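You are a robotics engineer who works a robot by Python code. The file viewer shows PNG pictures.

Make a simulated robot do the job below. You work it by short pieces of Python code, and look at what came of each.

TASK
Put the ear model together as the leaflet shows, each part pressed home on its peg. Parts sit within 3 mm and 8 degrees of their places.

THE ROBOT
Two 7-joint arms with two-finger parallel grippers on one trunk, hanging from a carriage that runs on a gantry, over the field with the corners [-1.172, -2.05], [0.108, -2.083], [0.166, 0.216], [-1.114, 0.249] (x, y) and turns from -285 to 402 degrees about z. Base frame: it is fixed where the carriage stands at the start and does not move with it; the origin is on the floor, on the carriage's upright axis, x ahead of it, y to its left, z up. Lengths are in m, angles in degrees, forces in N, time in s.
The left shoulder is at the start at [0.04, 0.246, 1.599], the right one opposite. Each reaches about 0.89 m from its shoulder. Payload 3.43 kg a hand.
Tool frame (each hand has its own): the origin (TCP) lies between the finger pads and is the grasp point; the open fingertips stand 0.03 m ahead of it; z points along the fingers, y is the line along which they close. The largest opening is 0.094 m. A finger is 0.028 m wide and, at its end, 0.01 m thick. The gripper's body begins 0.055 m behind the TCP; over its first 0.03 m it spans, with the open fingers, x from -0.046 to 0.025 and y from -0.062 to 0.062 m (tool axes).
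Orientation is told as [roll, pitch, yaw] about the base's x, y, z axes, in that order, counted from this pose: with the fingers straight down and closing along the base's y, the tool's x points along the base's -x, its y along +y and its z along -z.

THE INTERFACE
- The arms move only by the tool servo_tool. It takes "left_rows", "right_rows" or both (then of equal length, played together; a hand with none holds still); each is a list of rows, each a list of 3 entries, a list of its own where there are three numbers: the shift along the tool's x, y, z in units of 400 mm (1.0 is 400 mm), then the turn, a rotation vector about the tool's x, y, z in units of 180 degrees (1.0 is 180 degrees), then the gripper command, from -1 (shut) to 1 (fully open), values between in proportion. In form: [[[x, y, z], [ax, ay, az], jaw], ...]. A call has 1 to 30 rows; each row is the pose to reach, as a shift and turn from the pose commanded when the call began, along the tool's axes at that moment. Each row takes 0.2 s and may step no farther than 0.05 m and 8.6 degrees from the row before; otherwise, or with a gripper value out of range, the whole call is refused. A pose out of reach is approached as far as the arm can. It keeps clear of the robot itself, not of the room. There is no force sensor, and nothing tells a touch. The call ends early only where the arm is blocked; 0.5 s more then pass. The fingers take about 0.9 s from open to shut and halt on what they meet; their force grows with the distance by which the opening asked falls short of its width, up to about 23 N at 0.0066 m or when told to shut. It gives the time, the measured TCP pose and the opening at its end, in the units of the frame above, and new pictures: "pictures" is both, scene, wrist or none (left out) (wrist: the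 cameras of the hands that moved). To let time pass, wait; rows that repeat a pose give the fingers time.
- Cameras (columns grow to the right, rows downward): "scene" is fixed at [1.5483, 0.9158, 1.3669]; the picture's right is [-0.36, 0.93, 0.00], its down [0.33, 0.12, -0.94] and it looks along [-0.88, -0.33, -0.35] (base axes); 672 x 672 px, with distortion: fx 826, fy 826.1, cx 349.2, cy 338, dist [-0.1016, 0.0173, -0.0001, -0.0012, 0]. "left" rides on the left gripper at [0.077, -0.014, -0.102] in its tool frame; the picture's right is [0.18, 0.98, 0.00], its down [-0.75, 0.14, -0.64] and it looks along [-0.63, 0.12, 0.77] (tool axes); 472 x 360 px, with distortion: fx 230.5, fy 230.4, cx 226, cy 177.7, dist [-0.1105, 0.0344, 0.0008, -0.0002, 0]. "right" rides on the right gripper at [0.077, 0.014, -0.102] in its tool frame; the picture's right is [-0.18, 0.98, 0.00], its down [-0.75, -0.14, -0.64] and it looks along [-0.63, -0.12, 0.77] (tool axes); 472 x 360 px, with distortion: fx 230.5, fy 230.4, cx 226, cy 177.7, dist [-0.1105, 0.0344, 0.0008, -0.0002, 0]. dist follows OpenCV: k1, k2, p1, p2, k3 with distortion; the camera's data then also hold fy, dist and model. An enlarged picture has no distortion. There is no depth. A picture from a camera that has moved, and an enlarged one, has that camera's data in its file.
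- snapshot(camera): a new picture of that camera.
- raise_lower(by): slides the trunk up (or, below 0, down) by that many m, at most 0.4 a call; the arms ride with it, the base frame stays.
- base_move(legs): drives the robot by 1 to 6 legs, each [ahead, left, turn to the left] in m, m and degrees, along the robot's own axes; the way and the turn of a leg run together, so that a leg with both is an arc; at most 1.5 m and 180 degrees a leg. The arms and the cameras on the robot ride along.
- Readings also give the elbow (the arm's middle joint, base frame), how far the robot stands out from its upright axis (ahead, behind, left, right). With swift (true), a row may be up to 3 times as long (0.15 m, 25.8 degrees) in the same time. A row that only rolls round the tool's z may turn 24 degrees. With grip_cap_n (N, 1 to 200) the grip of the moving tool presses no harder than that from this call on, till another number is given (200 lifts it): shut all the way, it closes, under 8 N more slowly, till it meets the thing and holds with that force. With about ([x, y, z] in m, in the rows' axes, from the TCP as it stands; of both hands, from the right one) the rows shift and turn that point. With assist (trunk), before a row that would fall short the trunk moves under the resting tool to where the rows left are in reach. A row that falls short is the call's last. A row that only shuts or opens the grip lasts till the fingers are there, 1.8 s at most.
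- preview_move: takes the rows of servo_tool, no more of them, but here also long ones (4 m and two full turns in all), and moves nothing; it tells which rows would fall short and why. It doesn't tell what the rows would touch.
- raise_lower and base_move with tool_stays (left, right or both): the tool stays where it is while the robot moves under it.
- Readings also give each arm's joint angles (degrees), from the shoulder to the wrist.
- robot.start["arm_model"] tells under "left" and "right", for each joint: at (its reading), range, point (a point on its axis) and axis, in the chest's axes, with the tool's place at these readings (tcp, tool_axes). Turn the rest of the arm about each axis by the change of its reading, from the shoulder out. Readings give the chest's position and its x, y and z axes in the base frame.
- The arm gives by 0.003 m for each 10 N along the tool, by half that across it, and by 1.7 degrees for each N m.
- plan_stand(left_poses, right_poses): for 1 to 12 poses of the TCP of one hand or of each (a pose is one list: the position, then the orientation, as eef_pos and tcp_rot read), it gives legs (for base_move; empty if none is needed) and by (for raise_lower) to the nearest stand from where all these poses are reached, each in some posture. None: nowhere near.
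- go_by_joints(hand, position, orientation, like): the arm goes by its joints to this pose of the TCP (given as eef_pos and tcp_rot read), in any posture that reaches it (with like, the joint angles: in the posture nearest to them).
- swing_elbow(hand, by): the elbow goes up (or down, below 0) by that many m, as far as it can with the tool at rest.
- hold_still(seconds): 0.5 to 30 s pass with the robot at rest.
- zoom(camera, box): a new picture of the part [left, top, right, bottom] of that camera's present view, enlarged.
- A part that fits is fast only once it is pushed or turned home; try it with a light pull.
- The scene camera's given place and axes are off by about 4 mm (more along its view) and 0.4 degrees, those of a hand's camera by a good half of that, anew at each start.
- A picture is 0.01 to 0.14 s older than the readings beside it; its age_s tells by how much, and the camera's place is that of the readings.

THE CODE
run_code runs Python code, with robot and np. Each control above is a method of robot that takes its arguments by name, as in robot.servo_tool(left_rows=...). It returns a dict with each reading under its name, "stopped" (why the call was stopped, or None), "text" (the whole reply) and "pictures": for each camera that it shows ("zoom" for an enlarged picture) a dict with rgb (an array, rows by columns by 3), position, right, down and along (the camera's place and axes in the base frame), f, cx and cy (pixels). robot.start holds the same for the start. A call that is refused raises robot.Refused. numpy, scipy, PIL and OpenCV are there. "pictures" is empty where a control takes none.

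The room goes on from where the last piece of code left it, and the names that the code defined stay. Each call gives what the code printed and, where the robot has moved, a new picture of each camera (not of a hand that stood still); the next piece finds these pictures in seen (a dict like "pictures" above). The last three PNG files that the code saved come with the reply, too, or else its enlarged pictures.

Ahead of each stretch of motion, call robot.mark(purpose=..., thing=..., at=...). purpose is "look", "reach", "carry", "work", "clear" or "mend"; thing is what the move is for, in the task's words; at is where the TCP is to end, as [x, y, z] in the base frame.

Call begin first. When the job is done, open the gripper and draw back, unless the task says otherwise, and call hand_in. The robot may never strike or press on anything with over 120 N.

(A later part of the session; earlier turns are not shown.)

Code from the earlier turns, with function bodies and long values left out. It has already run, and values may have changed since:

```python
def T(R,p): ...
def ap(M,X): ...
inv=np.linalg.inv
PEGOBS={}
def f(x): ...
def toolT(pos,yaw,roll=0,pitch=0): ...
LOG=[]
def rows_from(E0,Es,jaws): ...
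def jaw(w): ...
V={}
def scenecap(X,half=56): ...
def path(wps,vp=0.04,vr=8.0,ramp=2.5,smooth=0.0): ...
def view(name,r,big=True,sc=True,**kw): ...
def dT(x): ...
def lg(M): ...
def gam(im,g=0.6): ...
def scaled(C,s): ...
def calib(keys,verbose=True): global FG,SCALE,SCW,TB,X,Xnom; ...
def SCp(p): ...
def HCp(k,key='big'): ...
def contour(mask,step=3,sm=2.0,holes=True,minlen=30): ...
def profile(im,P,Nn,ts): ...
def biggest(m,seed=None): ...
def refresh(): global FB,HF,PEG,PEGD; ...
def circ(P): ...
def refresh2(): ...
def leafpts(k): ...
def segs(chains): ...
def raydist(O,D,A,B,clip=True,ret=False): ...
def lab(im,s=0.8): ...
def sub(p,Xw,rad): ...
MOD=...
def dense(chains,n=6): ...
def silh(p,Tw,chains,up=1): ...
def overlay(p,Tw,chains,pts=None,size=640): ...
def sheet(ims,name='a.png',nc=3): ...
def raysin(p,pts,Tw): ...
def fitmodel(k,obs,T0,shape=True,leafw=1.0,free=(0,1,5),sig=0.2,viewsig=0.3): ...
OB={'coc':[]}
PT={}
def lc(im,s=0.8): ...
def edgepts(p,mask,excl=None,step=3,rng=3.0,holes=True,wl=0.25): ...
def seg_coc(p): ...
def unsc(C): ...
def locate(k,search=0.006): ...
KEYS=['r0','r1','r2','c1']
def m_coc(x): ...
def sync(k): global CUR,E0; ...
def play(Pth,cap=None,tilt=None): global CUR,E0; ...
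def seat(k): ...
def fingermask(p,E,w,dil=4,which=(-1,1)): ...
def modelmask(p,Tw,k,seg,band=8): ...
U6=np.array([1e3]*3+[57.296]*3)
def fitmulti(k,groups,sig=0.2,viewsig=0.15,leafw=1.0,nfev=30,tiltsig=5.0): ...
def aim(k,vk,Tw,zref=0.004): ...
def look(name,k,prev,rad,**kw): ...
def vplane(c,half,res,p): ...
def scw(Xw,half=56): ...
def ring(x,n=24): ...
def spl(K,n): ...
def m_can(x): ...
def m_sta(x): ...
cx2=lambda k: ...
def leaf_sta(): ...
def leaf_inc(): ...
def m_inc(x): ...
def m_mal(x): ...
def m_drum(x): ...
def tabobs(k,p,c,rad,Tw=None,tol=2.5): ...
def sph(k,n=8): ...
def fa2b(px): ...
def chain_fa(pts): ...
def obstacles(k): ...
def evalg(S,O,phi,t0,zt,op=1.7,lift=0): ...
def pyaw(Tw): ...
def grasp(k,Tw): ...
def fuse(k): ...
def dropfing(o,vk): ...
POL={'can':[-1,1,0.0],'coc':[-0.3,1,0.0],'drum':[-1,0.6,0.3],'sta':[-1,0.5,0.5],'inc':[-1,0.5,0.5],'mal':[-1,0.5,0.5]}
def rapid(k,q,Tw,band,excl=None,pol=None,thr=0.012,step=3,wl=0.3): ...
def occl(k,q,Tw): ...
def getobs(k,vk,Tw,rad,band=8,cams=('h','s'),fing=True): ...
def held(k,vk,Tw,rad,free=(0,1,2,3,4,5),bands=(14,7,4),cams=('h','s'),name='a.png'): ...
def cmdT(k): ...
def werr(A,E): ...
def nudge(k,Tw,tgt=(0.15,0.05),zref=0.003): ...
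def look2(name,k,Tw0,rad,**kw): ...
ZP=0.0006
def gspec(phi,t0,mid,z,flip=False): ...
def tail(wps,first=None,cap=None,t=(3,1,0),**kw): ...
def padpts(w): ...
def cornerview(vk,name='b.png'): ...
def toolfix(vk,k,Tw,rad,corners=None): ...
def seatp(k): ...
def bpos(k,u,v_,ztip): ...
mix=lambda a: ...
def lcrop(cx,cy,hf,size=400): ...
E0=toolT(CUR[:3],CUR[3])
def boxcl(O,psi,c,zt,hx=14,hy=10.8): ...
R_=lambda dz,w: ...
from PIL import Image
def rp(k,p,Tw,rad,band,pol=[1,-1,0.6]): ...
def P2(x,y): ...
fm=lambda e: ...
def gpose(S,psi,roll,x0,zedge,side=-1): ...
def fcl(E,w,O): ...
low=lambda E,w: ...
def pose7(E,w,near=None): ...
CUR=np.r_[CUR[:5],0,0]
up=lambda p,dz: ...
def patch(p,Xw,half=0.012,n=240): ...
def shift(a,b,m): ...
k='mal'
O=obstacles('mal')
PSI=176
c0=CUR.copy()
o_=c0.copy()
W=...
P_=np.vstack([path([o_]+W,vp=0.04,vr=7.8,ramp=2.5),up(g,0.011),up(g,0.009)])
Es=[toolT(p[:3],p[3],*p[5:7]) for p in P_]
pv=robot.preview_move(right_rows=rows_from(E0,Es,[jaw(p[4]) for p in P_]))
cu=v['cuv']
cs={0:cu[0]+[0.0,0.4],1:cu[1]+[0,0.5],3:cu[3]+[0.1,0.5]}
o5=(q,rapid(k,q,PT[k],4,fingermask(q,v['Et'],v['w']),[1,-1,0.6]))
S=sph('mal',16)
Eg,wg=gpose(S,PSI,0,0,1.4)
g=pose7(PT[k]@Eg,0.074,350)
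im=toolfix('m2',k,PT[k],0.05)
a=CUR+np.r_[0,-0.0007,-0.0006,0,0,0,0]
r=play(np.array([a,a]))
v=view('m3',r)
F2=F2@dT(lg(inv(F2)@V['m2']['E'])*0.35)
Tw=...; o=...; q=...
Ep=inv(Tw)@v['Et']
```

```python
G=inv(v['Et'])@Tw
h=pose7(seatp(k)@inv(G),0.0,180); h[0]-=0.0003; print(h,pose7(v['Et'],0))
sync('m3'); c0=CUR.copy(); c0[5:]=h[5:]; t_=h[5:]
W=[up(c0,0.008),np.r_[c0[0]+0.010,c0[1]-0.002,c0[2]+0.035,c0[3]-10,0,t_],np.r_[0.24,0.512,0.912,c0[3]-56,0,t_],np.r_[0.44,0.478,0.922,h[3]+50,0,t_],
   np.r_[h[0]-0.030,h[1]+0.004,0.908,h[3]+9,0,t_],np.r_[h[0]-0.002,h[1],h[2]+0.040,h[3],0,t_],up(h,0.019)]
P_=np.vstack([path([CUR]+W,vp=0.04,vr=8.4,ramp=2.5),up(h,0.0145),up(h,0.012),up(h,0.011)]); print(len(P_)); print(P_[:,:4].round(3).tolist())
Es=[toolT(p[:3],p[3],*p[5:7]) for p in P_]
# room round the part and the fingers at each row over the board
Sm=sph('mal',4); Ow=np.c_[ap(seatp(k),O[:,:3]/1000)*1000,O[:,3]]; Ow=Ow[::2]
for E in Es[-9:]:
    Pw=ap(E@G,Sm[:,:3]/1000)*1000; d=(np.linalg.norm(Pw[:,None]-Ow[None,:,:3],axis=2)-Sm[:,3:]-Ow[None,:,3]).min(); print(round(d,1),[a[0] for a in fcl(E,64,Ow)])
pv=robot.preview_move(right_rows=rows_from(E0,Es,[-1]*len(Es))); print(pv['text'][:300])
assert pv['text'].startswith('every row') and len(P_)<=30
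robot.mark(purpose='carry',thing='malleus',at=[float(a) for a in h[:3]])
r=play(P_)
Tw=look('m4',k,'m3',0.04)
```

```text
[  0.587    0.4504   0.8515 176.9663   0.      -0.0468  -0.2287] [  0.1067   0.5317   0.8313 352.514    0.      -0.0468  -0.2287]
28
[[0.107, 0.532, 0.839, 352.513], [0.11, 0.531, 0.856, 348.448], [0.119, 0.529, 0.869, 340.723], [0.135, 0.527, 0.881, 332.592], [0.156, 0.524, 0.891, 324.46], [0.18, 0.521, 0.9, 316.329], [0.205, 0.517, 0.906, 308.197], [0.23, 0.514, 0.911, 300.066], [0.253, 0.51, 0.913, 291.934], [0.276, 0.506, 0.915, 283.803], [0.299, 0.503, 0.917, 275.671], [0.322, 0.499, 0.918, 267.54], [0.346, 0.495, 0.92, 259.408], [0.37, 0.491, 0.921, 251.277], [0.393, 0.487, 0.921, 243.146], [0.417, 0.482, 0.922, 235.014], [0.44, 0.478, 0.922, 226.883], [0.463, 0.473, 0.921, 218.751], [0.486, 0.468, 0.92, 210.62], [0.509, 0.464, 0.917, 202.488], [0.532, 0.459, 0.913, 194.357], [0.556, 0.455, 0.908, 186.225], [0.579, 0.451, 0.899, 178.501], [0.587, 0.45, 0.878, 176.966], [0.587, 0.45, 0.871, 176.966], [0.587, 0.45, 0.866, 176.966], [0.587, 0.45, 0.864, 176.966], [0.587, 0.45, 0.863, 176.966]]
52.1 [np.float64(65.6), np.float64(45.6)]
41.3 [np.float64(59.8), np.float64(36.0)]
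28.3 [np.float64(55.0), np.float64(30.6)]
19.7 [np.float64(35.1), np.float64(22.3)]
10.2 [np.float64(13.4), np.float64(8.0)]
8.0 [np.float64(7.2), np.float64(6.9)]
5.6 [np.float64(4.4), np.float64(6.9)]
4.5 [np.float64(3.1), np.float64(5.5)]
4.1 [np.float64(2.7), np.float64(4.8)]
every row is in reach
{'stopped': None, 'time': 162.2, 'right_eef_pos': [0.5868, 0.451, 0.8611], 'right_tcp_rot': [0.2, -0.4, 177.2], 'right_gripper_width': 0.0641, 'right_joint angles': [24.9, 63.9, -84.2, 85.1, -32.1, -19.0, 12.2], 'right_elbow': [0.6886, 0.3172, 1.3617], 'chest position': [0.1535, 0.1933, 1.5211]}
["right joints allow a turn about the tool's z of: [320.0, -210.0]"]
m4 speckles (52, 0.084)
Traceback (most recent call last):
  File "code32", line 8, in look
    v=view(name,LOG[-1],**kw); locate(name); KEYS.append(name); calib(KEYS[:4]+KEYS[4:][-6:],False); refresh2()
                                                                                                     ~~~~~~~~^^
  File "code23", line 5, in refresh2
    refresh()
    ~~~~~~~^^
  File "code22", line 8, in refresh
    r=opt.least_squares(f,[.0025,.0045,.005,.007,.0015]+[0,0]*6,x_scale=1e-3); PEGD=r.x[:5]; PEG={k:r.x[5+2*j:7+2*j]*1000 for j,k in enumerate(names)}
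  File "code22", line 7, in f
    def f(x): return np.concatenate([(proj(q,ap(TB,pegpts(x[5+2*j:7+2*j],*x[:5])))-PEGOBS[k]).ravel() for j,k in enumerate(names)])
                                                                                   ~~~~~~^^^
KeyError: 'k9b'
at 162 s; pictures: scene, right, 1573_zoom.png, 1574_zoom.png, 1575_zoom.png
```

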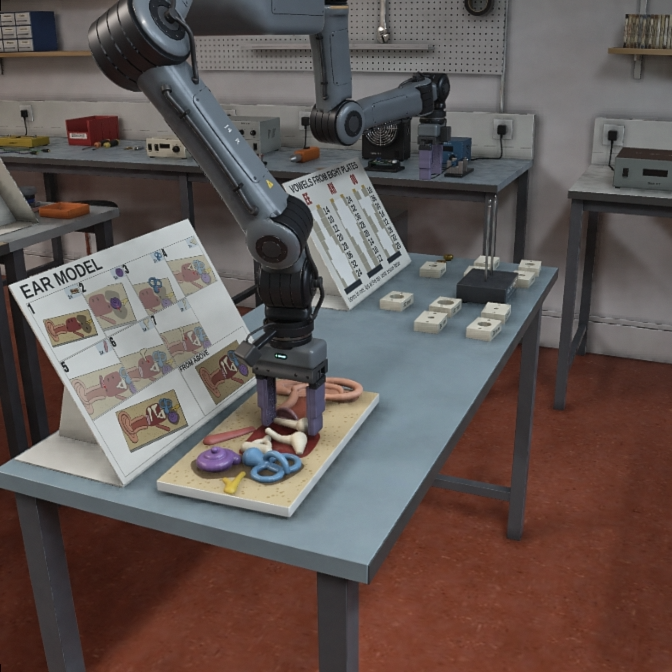

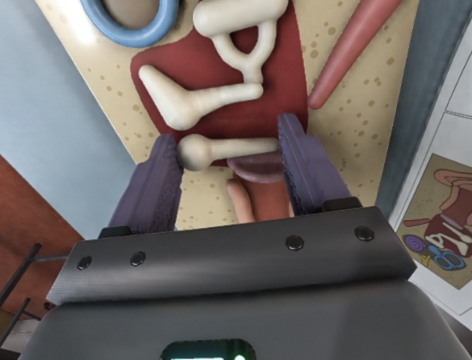

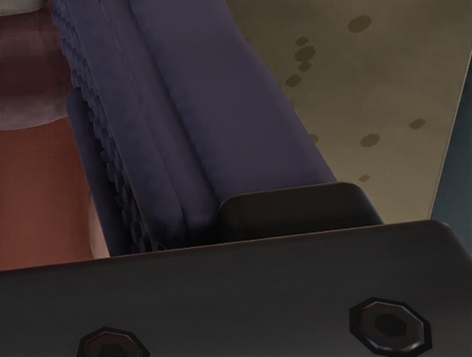

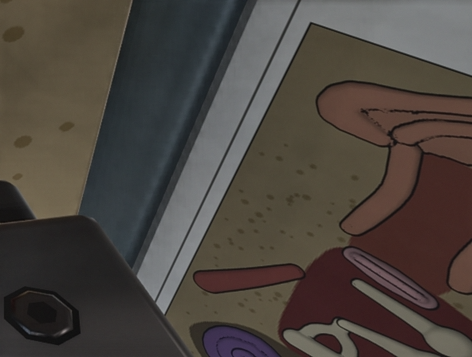

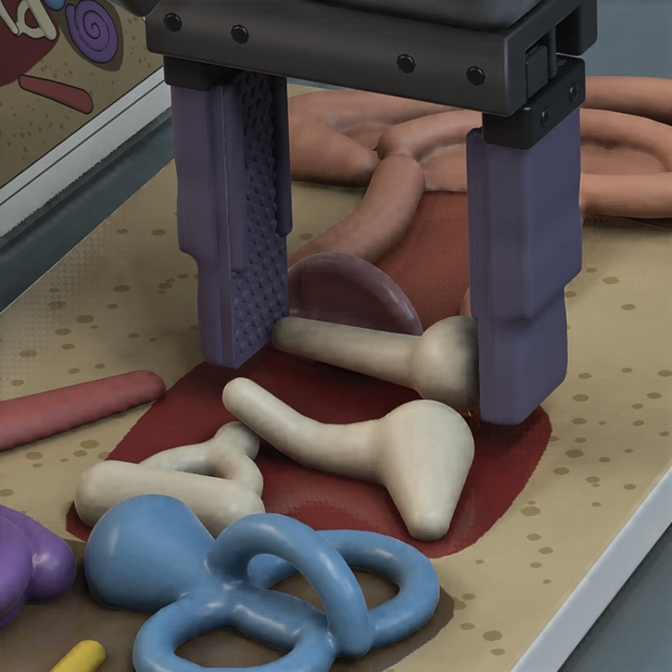

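```python
names=list(PEGOBS.keys()); print({a:b.round(2) for a,b in PEG.items()})
refresh2(); print({a:b.round(2) for a,b in PEG.items()})
v=V['m4']; print('tool vs cmd',((v['Et'][:3,3]-CUR[:3])*1000).round(2))
Tw=held(k,'m4',v['Et']@G,0.04)
```

```text
{'drum': array([-27.37,  -0.54]), 'mal': array([-1.35, 39.48]), 'inc': array([24.08, 41.52]), 'sta': array([65.59, -4.4 ]), 'can': array([91.62,  3.71]), 'coc': array([116.7 , -38.17])}
{'drum': array([-27.37,  -0.54]), 'mal': array([-1.35, 39.49]), 'inc': array([24.08, 41.53]), 'sta': array([65.6, -4.4]), 'can': array([91.63,  3.71]), 'coc': array([116.72, -38.17])}
tool vs cmd [ 0.3   0.75 -1.02]
mal pose [0.5874 0.4719 0.8306] rpy [0.93 5.92 1.74] line 0.4 shifts [-0.  0. -0. -0.] med|res| [0.041, 0.055]
mal pose [0.5874 0.4719 0.8306] rpy [0.97 6.26 1.81] line 0.4 shifts [-0.  0. -0.  0.] med|res| [0.043, 0.048]
mal pose [0.5874 0.4719 0.8306] rpy [0.87 6.14 1.82] line 0.4 shifts [-0.  0. -0.  0.] med|res| [0.041, 0.052]
off seat mm/deg [-0.89  0.73 10.66  0.84  6.14  0.6 ]
at 162 s; pictures: a.png
```

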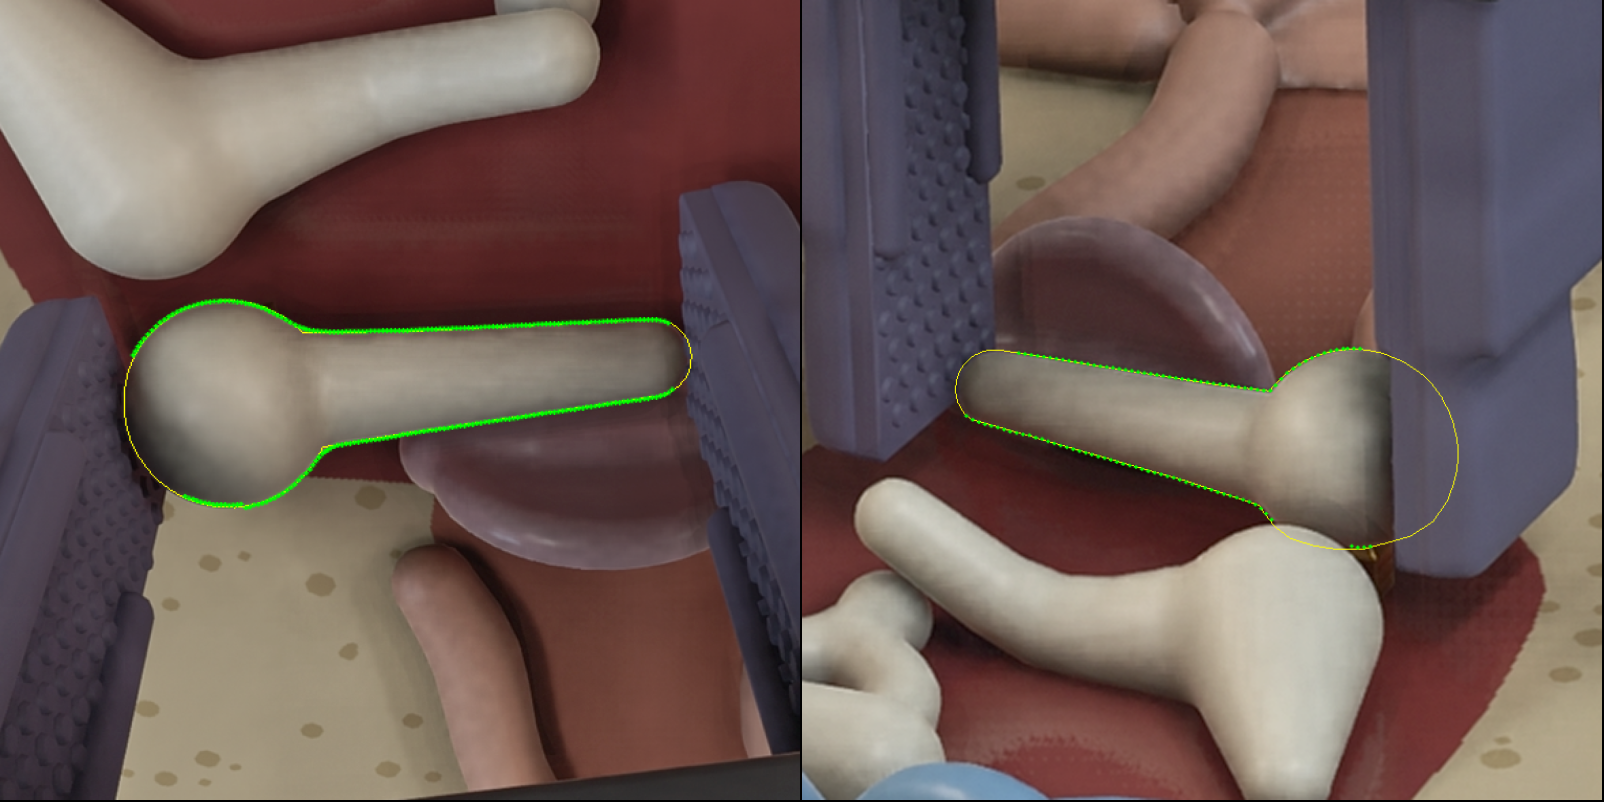

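```python
T0=v['Et']@G; print('from pick',(lg(inv(seat(k))@T0)*U6).round(2))
Tw=held(k,'m4',T0,0.04,free=(0,1,2,5),bands=(7,4))
print('in hand change',(lg(inv(T0)@Tw)*U6).round(2))
print('head centre off seat',(ap(inv(seat(k))@Tw,MOD[k]['x'][:3]/1000)*1000).round(2))
```

```text
from pick [-0.21  0.67 10.48 -0.19  0.21  0.2 ]
mal pose [0.5879 0.4718 0.8304] rpy [-0.19  0.21  1.28] line 0.4 shifts [ 0. -0.  0. -0.] med|res| [0.04, 0.149]
mal pose [0.5879 0.4718 0.8304] rpy [-0.19  0.21  1.29] line 0.4 shifts [ 0. -0.  0. -0.] med|res| [0.041, 0.15]
off seat mm/deg [-0.37  0.59 10.52 -0.19  0.21  0.11]
in hand change [-0.16 -0.07  0.04  0.    0.   -0.08]
head centre off seat [-0.47  0.53 16.82]
at 162 s; pictures: a.png
```

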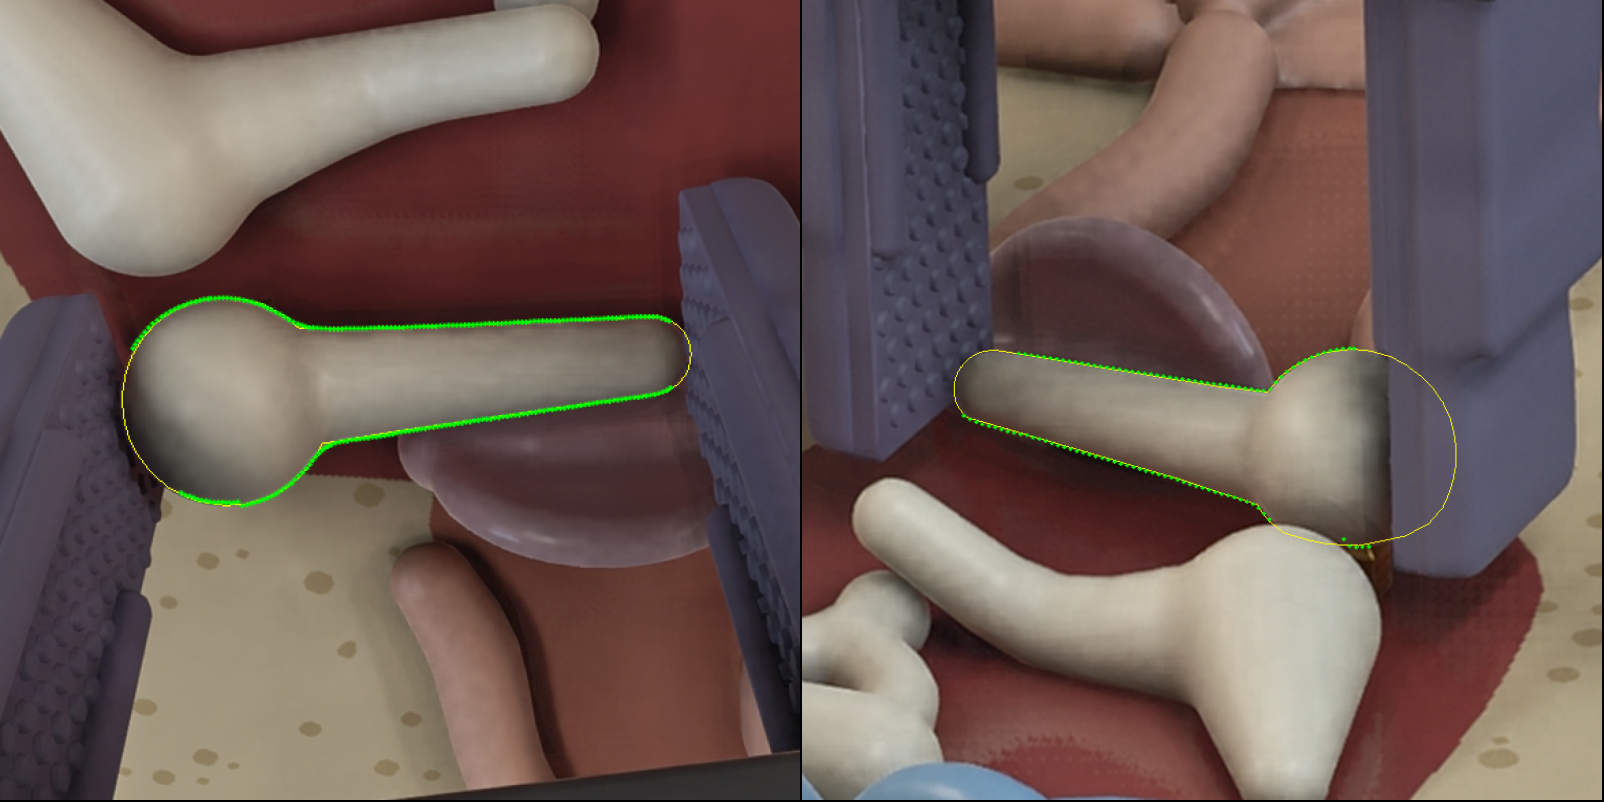

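```python
B_=np.r_[nudge(k,Tw,tgt=(0.05,-0.05)),0.0,CUR[5:]]; B_[2]+=ZP+0.0002; B_[3]-=0.1; print((B_-CUR)[:3]*1000)
robot.mark(purpose='carry',thing='malleus',at=[float(a) for a in B_[:3]])
play(np.array([up(B_,dz/1000) for dz in (8.6,7.4,6.0,4.6,3.2)]))
def look3(name,prev):
    v=view(name,LOG[-1]); locate(name); KEYS.append(name); calib(KEYS[:4]+KEYS[4:][-6:],False); refresh2()
    print('tool vs cmd mm',((v['Et'][:3,3]-CUR[:3])*1000).round(2),'tool over board',(ap(inv(TB),v['Et'][:3,3])*1000).round(2))
    T0=v['Et']@inv(V[prev]['Et'])@V[prev]['part'] if isinstance(prev,str) else prev
    Tn=held(k,name,T0,0.04,free=(0,1,2,3,5),bands=(10,6,4)); print('change',(lg(inv(T0)@Tn)*U6).round(2)); return Tn
Tw=look3('m5','m4')
```

```text
[ 0.4221 -0.6463 -9.7231]
{'stopped': None, 'time': 163.5, 'right_eef_pos': [0.5874, 0.4514, 0.8544], 'right_tcp_rot': [0.2, -0.4, 177.2], 'right_gripper_width': 0.0641, 'right_joint angles': [24.6, 63.0, -84.4, 83.7, -31.6, -18.7, 11.8], 'right_elbow': [0.6873, 0.3153, 1.3572], 'chest position': [0.1535, 0.1932, 1.5211]}
["right joints allow a turn about the tool's z of: [320.0, -210.0]"]
m5 speckles (47, 0.095)
tool vs cmd mm [ 0.03  0.83 -0.82] tool over board [-2.58 18.77 35.3 ]
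mal pose [0.588  0.4712 0.824 ] rpy [-0.18  0.18  1.28] line 0.4 shifts [-0. -0.  0. -0.] med|res| [0.046, 0.126]
mal pose [0.588  0.4713 0.824 ] rpy [-0.19  0.18  1.32] line 0.4 shifts [-0.   -0.01  0.   -0.01] med|res| [0.044, 0.126]
mal pose [0.588  0.4713 0.8241] rpy [-0.16  0.18  1.32] line 0.4 shifts [ 0.   -0.01  0.   -0.01] med|res| [0.044, 0.124]
off seat mm/deg [-0.24 -0.01  4.19 -0.16  0.18  0.14]
change [-0.13  0.23 -0.07  0.08 -0.    0.04]
at 164 s; pictures: scene, right, a.png
```

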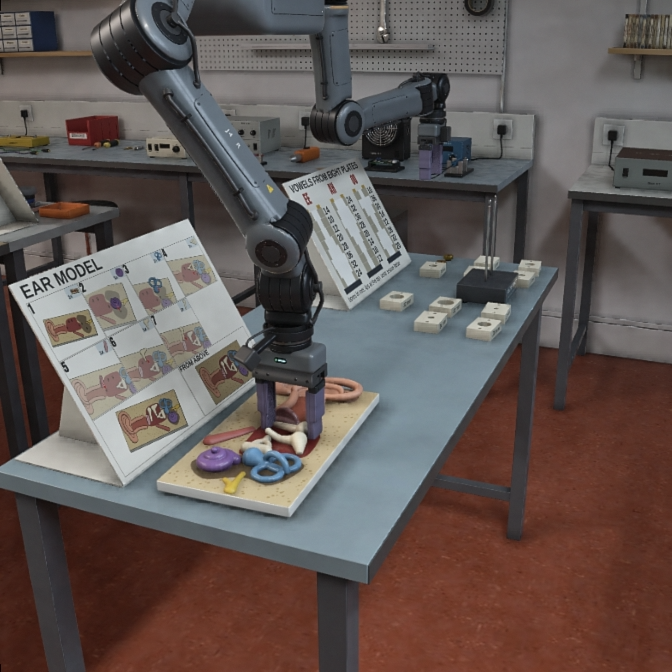

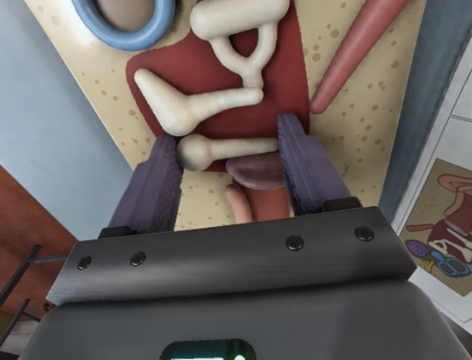

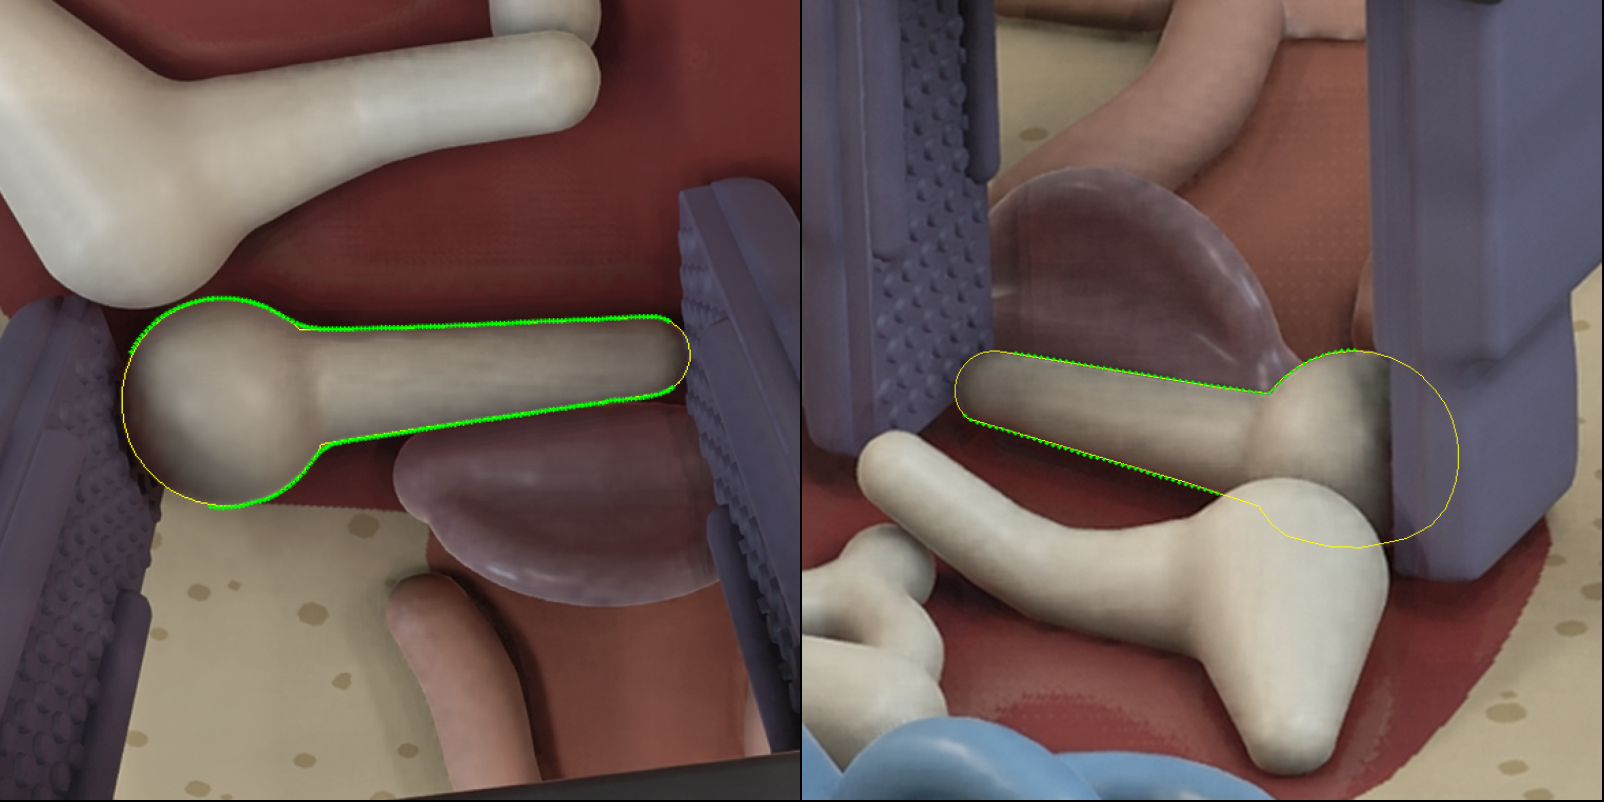

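```python
B_=np.r_[nudge(k,Tw,tgt=(-0.05,0.0)),0.0,CUR[5:]]; B_[2]+=ZP+0.0002; print((B_-CUR)[:3]*1000)
robot.mark(purpose='work',thing='malleus',at=[float(a) for a in B_[:3]])
play(np.array([up(B_,dz/1000) for dz in (1.6,-0.6,-3.2,-5.8)]))
Tw=look3('m6',seatp(k))
Ep=inv(Tw)@V['m6']['Et']; print('tool in part',Ep[:3,3]*1000,(inv(V['m5']['part'])@V['m5']['Et'])[:3,3]*1000,'low over board',low(inv(TB)@V['m6']['Et'],64).round(1))
```

```text
[ 0.1775  0.0038 -3.3891]
{'stopped': None, 'time': 164.5, 'right_eef_pos': [0.5879, 0.4503, 0.8511], 'right_tcp_rot': [0.4, -0.6, 177.2], 'right_gripper_width': 0.0641, 'right_joint angles': [24.3, 62.3, -84.4, 82.6, -31.2, -18.1, 11.3], 'right_elbow': [0.6841, 0.3192, 1.3528], 'chest position': [0.1539, 0.1933, 1.5214]}
["right joints allow a turn about the tool's z of: [320.0, -210.0]"]
m6 speckles (45, 0.103)
tool vs cmd mm [0.01 0.85 4.3 ] tool over board [-2.3  18.75 31.24]
mal pose [0.5879 0.4712 0.8204] rpy [-0.04  0.    1.63] line 0.4 shifts [ 0. -0.  0. -0.] med|res| [0.041, 0.081]
mal pose [0.5881 0.4712 0.8205] rpy [0.09 0.   1.48] line 0.4 shifts [-0. -0.  0. -0.] med|res| [0.035, 0.086]
mal pose [0.5881 0.4713 0.8205] rpy [0.13 0.   1.42] line 0.4 shifts [-0. -0.  0. -0.] med|res| [0.035, 0.083]
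off seat mm/deg [-0.04 -0.04  0.62  0.13  0.    0.25]
change [-0.17 -0.02  0.01  0.13  0.    0.25]
tool in part [ -1.0015 -20.5987  30.6705] [ -1.2789 -20.7462  31.0299] low over board [1.3 1.2 1.5 1.6 1.  0.9 1.2 1.3]
at 165 s; pictures: scene, right, a.png
```

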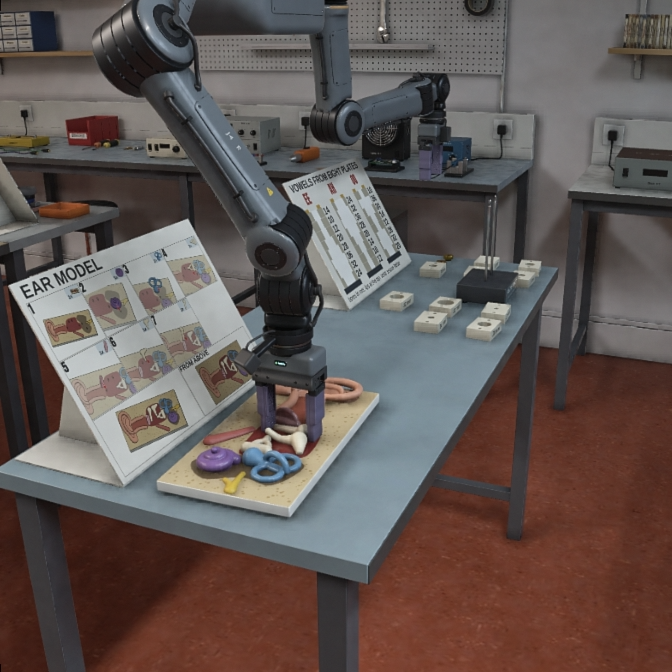

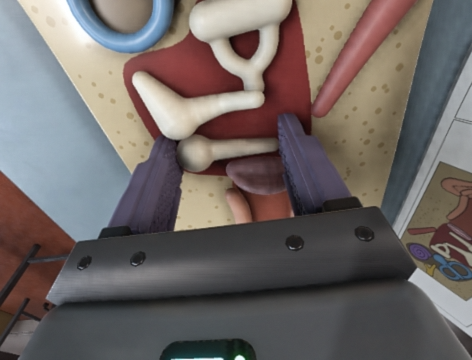

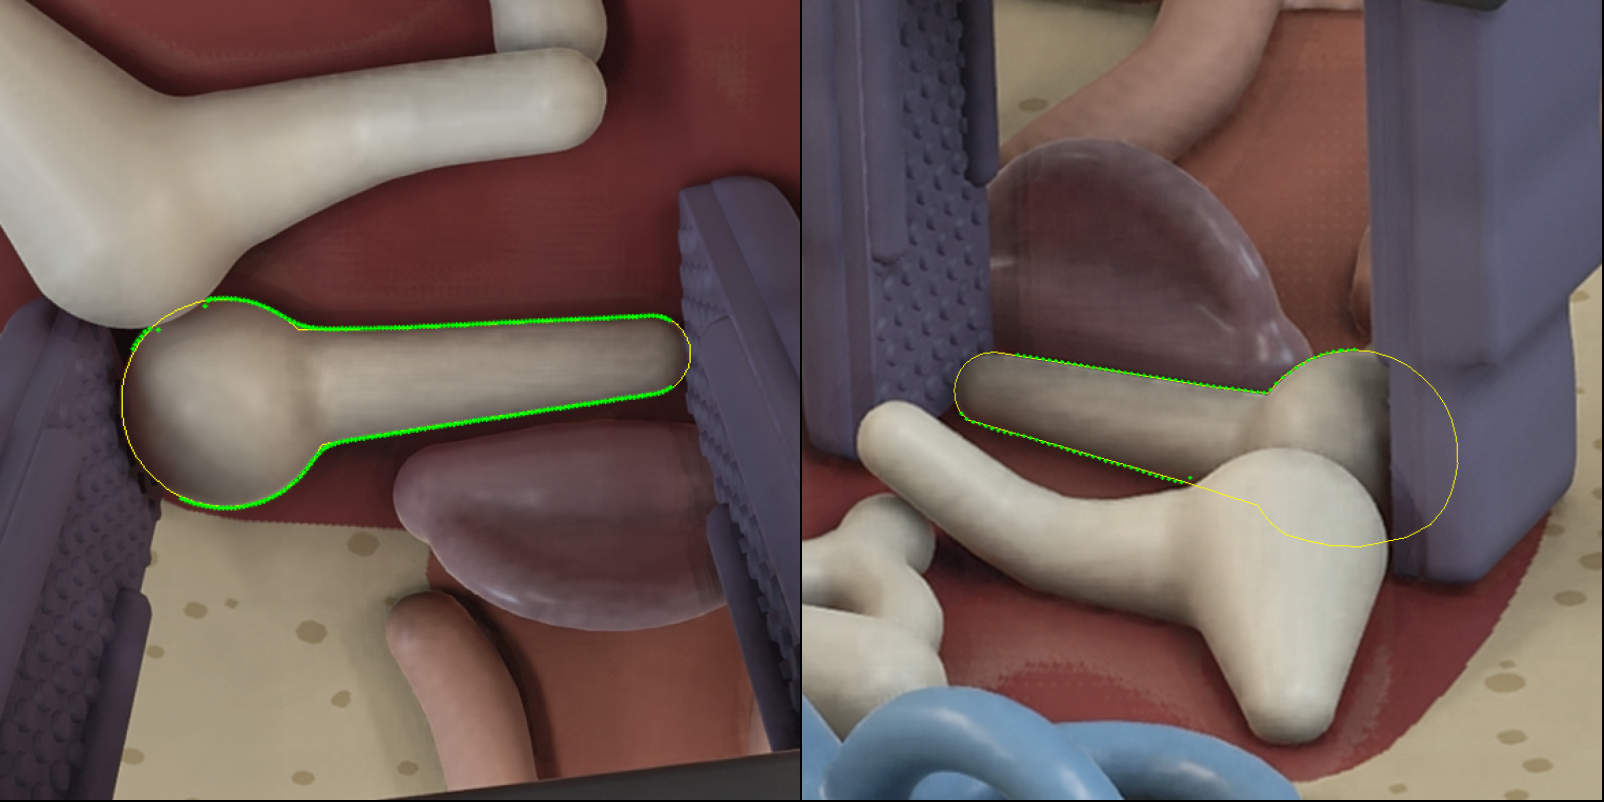

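```python
robot.mark(purpose='work',thing='malleus',at=[float(a) for a in B_[:3]+[0,0,0.002]])
play(np.array([up(B_,dz/1000) for dz in (-3.5,-1.2)]))
play(np.array([up(B_,dz/1000) for dz in (-1.1,-1.0,-0.9,-0.8,-0.5,0.3,1.3,2.3)]),cap=1)
Tw=look3('m7',seatp(k)@T(np.eye(3),[0,0,0.0008]))
Ep=inv(Tw)@V['m7']['Et']; print('tool in part',Ep[:3,3]*1000,fcl(Ep,V['m7']['w']*1000,S))
```

```text
{'stopped': None, 'time': 165.1, 'right_eef_pos': [0.5879, 0.4501, 0.8512], 'right_tcp_rot': [0.4, -0.4, 177.2], 'right_gripper_width': 0.0644, 'right_joint angles': [24.4, 62.4, -84.3, 82.7, -31.5, -18.2, 11.4], 'right_elbow': [0.6846, 0.318, 1.3501], 'chest position': [0.1537, 0.1933, 1.5209]}
["right joints allow a turn about the tool's z of: [320.0, -210.0]"]
{'stopped': None, 'time': 167.2, 'right_eef_pos': [0.5864, 0.451, 0.8531], 'right_tcp_rot': [0.1, -0.3, 177.0], 'right_gripper_width': 0.0652, 'right_joint angles': [24.3, 62.8, -84.2, 83.3, -31.3, -18.7, 11.7], 'right_elbow': [0.6892, 0.316, 1.3567], 'chest position': [0.1535, 0.1931, 1.5211]}
["right joints allow a turn about the tool's z of: [320.0, -210.0]"]
m7 speckles (46, 0.101)
tool vs cmd mm [-0.23  0.74 -1.74] tool over board [-2.51 18.48 33.3 ]
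mal pose [0.588  0.4712 0.8205] rpy [-0.17  0.    1.52] line 0.4 shifts [-0. -0.  0. -0.] med|res| [0.046, 0.09]
mal pose [0.588  0.4713 0.8206] rpy [-0.07  0.    1.42] line 0.4 shifts [-0. -0.  0. -0.] med|res| [0.043, 0.094]
mal pose [0.5881 0.4713 0.8206] rpy [-0.03  0.    1.35] line 0.4 shifts [-0. -0.  0. -0.] med|res| [0.042, 0.094]
off seat mm/deg [-0.   -0.18  0.77 -0.03  0.    0.17]
change [-0.04 -0.02 -0.63 -0.03  0.    0.17]
tool in part [ -1.2231 -20.7993  32.5201] [(np.float64(-0.2), [-0.3, -20.8, 26.2]), (np.float64(-0.5), [-5.4, 28.6, 30.2])]
at 167 s; pictures: scene, a.png
```

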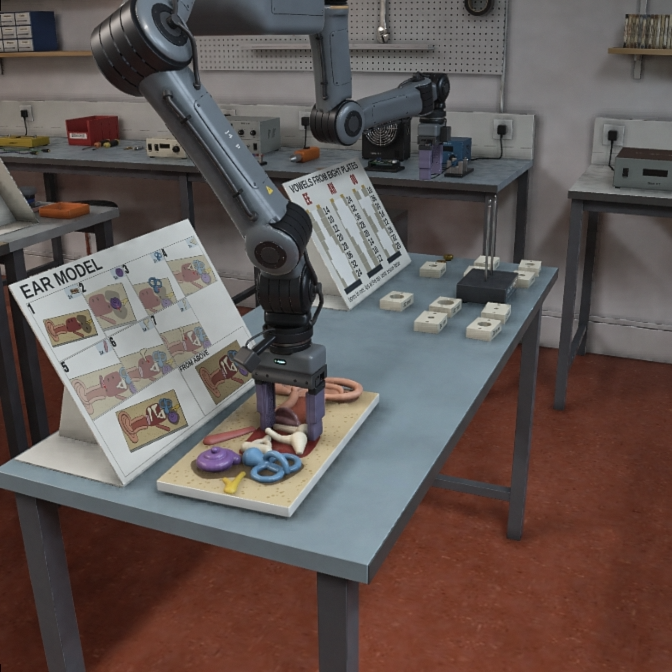

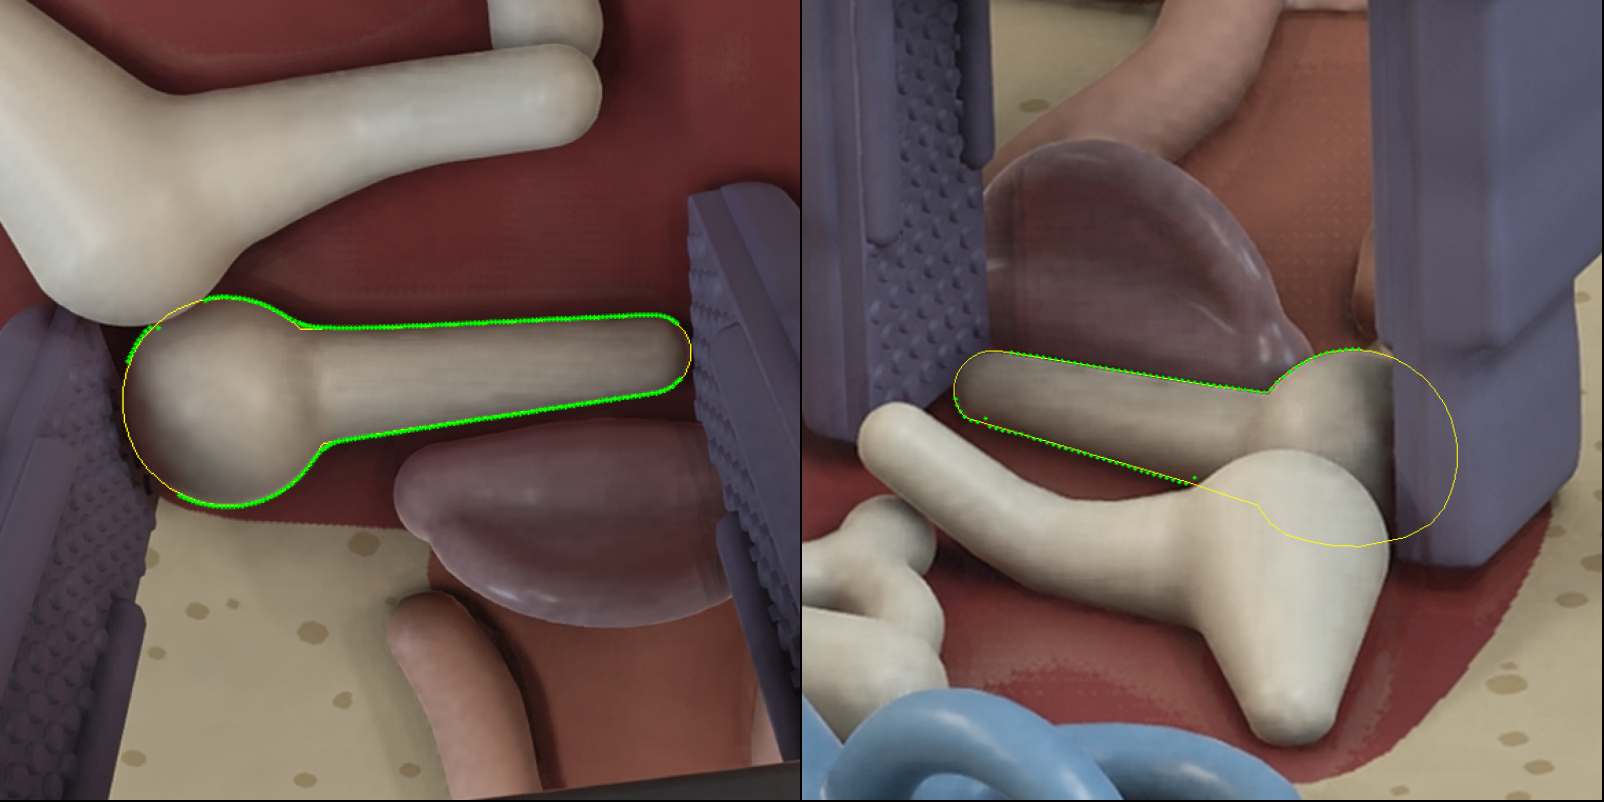

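```python
c0=CUR.copy(); o_=c0.copy(); o_[4]=0.0705
e_=up(o_,0.16); e_[4]=0.094
robot.mark(purpose='clear',thing='malleus',at=[float(a) for a in e_[:3]])
play(np.array([o_]),cap=200)
P_=np.vstack([up(o_,0.004),path([up(o_,0.004),up(o_,0.045),e_],vp=0.035,ramp=2.5)])
r=play(P_)
v=view('z1',r,y1=260); locate('z1'); KEYS.append('z1'); calib(KEYS[:4]+KEYS[4:][-6:],False); refresh2()
ims=[]
for kk in ('coc','can','sta','drum','inc','mal'):
    v['sc']=scenecap(ap(seat(kk),MOD[kk].get('c',[0,0,0.01])))
    Tq=held(kk,'z1',seatp(kk),0.05 if kk=='can' else 0.04,free=(0,1,2,5) if kk in('mal','coc','sta') else (0,1,2,3,4,5),bands=(5,3),name='t.png')
    ims+=[overlay(p,Tq,MOD[kk]['f'](MOD[kk]['x']),None,380) for p,_ in v['obs']]
sheet(ims,'a.png',nc=4)
Image.fromarray(robot.zoom(camera='scene',box=[150,340,390,530])['pictures']['zoom']['rgb']).save('b.png')
Image.fromarray(gam(v['big']['rgb'],0.8)).save('c.png')
```

```text
{'stopped': None, 'time': 168.2, 'right_eef_pos': [0.5876, 0.4514, 0.854], 'right_tcp_rot': [0.1, -0.3, 177.0], 'right_gripper_width': 0.0707, 'right_joint angles': [24.3, 62.8, -84.1, 83.4, -31.4, -18.7, 11.7], 'right_elbow': [0.6892, 0.316, 1.3567], 'chest position': [0.1535, 0.1933, 1.5211]}
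["right joints allow a turn about the tool's z of: [320.0, -210.0]"]
{'stopped': None, 'time': 170.3, 'right_eef_pos': [0.5882, 0.4514, 1.012], 'right_tcp_rot': [-0.1, -0.6, 176.9], 'right_gripper_width': 0.0917, 'right_joint angles': [29.9, 83.2, -76.5, 112.7, -47.3, -21.4, 23.5], 'right_elbow': [0.7315, 0.2814, 1.465], 'chest position': [0.1535, 0.1933, 1.5211]}
["right joints allow a turn about the tool's z of: [150.0, -190.0]"]
z1 speckles (76, 0.069)
Traceback (most recent call last):
  File "code47", line 29, in held
    o=getobs(k,vk,Tw,rad,b,cams); Tw=fitmodel(k,o,Tw,shape=False,free=free,viewsig=0.04)
  File "code47", line 25, in getobs
    o.append((q,rapid(k,q,Tw,band,fingermask(q,v['Et'],v['w'])|occl(k,q,Tw),POL[k])))
                ~~~~~^^^^^^^^^^^^^^^^^^^^^^^^^^^^^^^^^^^^^^^^^^^^^^^^^^^^^^^^^^^^^^
  File "code47", line 5, in rapid
    P,Nn=contour(s,step); ts=np.arange(-band-1.5,band+1.51,0.25); F=lc(q['rgb'],0.8)*[1,1,wl]
         ~~~~~~~^^^^^^^^
  File "code21", line 12, in contour
    return np.vstack(P),np.vstack(Nn)
           ~~~~~~~~~^^^
ValueError: need at least one array to concatenate
at 170 s; pictures: scene, right, 1668_zoom.png, 1669_zoom.png, 1670_zoom.png
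```

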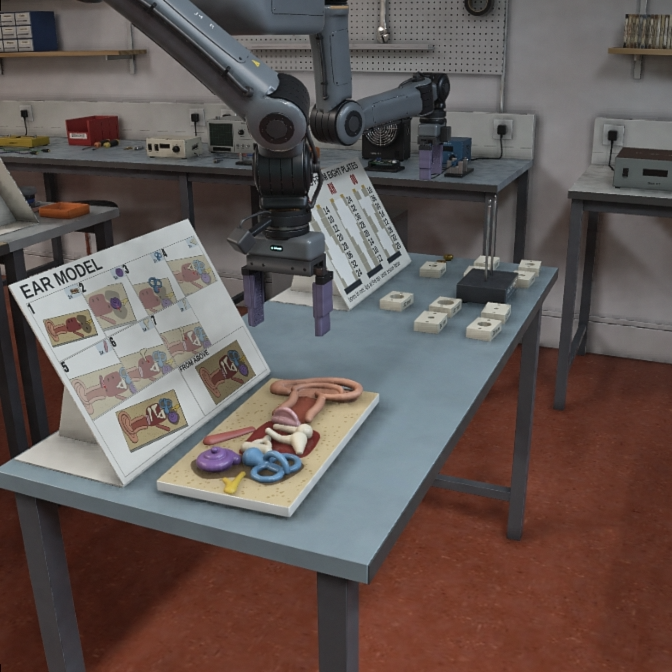

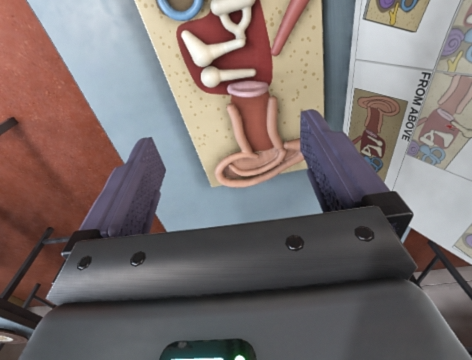

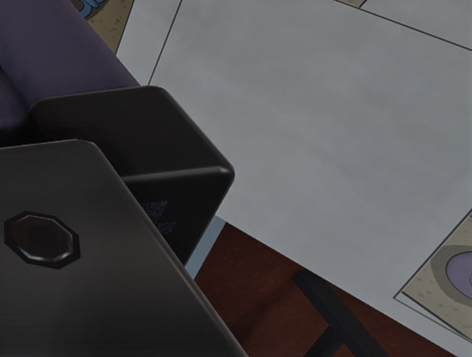

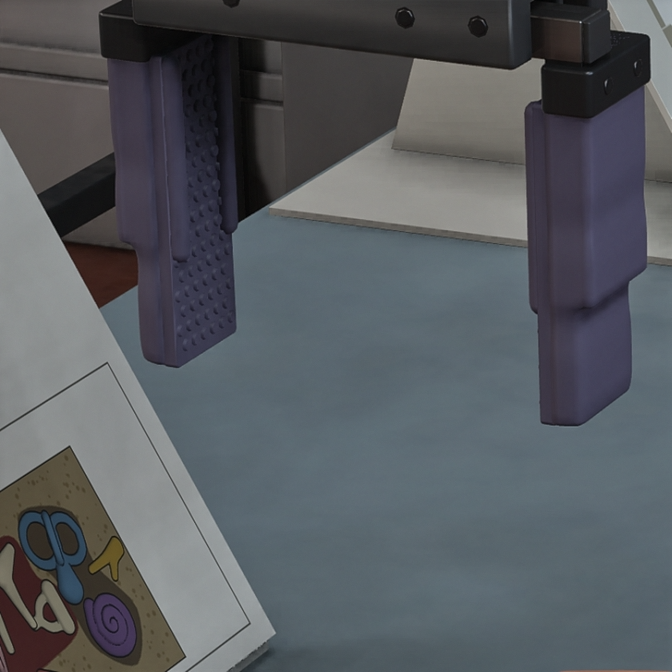

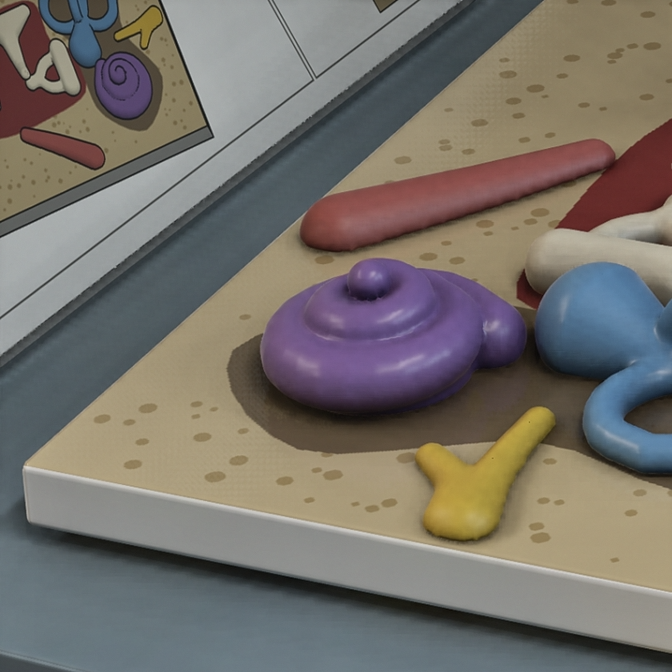

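```python
ims=[]
for kk,vk in (('coc','k9'),('can','k9'),('sta','k9'),('drum','z1'),('inc','z1'),('mal','z1')):
    V['zz']=dict(V[vk]); V['zz']['sc']=scenecap(ap(seat(kk),MOD[kk].get('c',[0,0,0.01])))
    Tq=seatp(kk); rad=0.05 if kk=='can' else 0.04
    import io,contextlib
    with contextlib.redirect_stdout(io.StringIO()):
        for b in (8,5,3):
            o=[]
            for p,vv in ((HCp('zz'),V[vk]),(SCp(V['zz']['sc']),V['z1'])):
                q=sub(p,ap(Tq,MOD[kk].get('c',[0,0,0.01])),rad); o.append((q,rapid(kk,q,Tq,b,fingermask(q,vv['Et'],vv['w'])|occl(kk,q,Tq),POL[kk])))
            Tq=fitmodel(kk,o,Tq,shape=False,free=(0,1,2,3,5) if kk=='mal' else (0,1,2,3,4,5),viewsig=0.04)
    print(kk,'off seat mm/deg',(lg(inv(seatp(kk))@Tq)*U6).round(2))
    ims+=[overlay(p,Tq,MOD[kk]['f'](MOD[kk]['x']),None,380) for p,_ in o]
sheet(ims,'a.png',nc=4)
Image.fromarray(robot.zoom(camera='scene',box=[100,320,390,530])['pictures']['zoom']['rgb']).save('b.png')
now=robot.snapshot(camera='scene')['pictures']['scene']['rgb']; st=robot.start['pictures']['scene']['rgb']
Image.fromarray(np.hstack([st,now])).save('c.png')
print('board',TB[:3,3],pyaw(TB))
```

```text
coc off seat mm/deg [ 0.03 -0.07 -0.52  0.04  0.62 -0.93]
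can off seat mm/deg [0.13 0.1  0.12 0.33 0.01 0.32]
sta off seat mm/deg [ 0.11 -0.05  0.35  0.18  0.31  0.07]
drum off seat mm/deg [ 0.16 -0.1   0.14 -0.12 -0.14  0.46]
inc off seat mm/deg [ 0.04 -0.04  0.1   0.16 -0.43 -0.86]
mal off seat mm/deg [ 0.1  -0.03  0.25  0.03 -0.    0.25]
board [0.5903 0.4322 0.8199] 1.186200654390882
at 170 s; pictures: a.png, b.png, c.png
```

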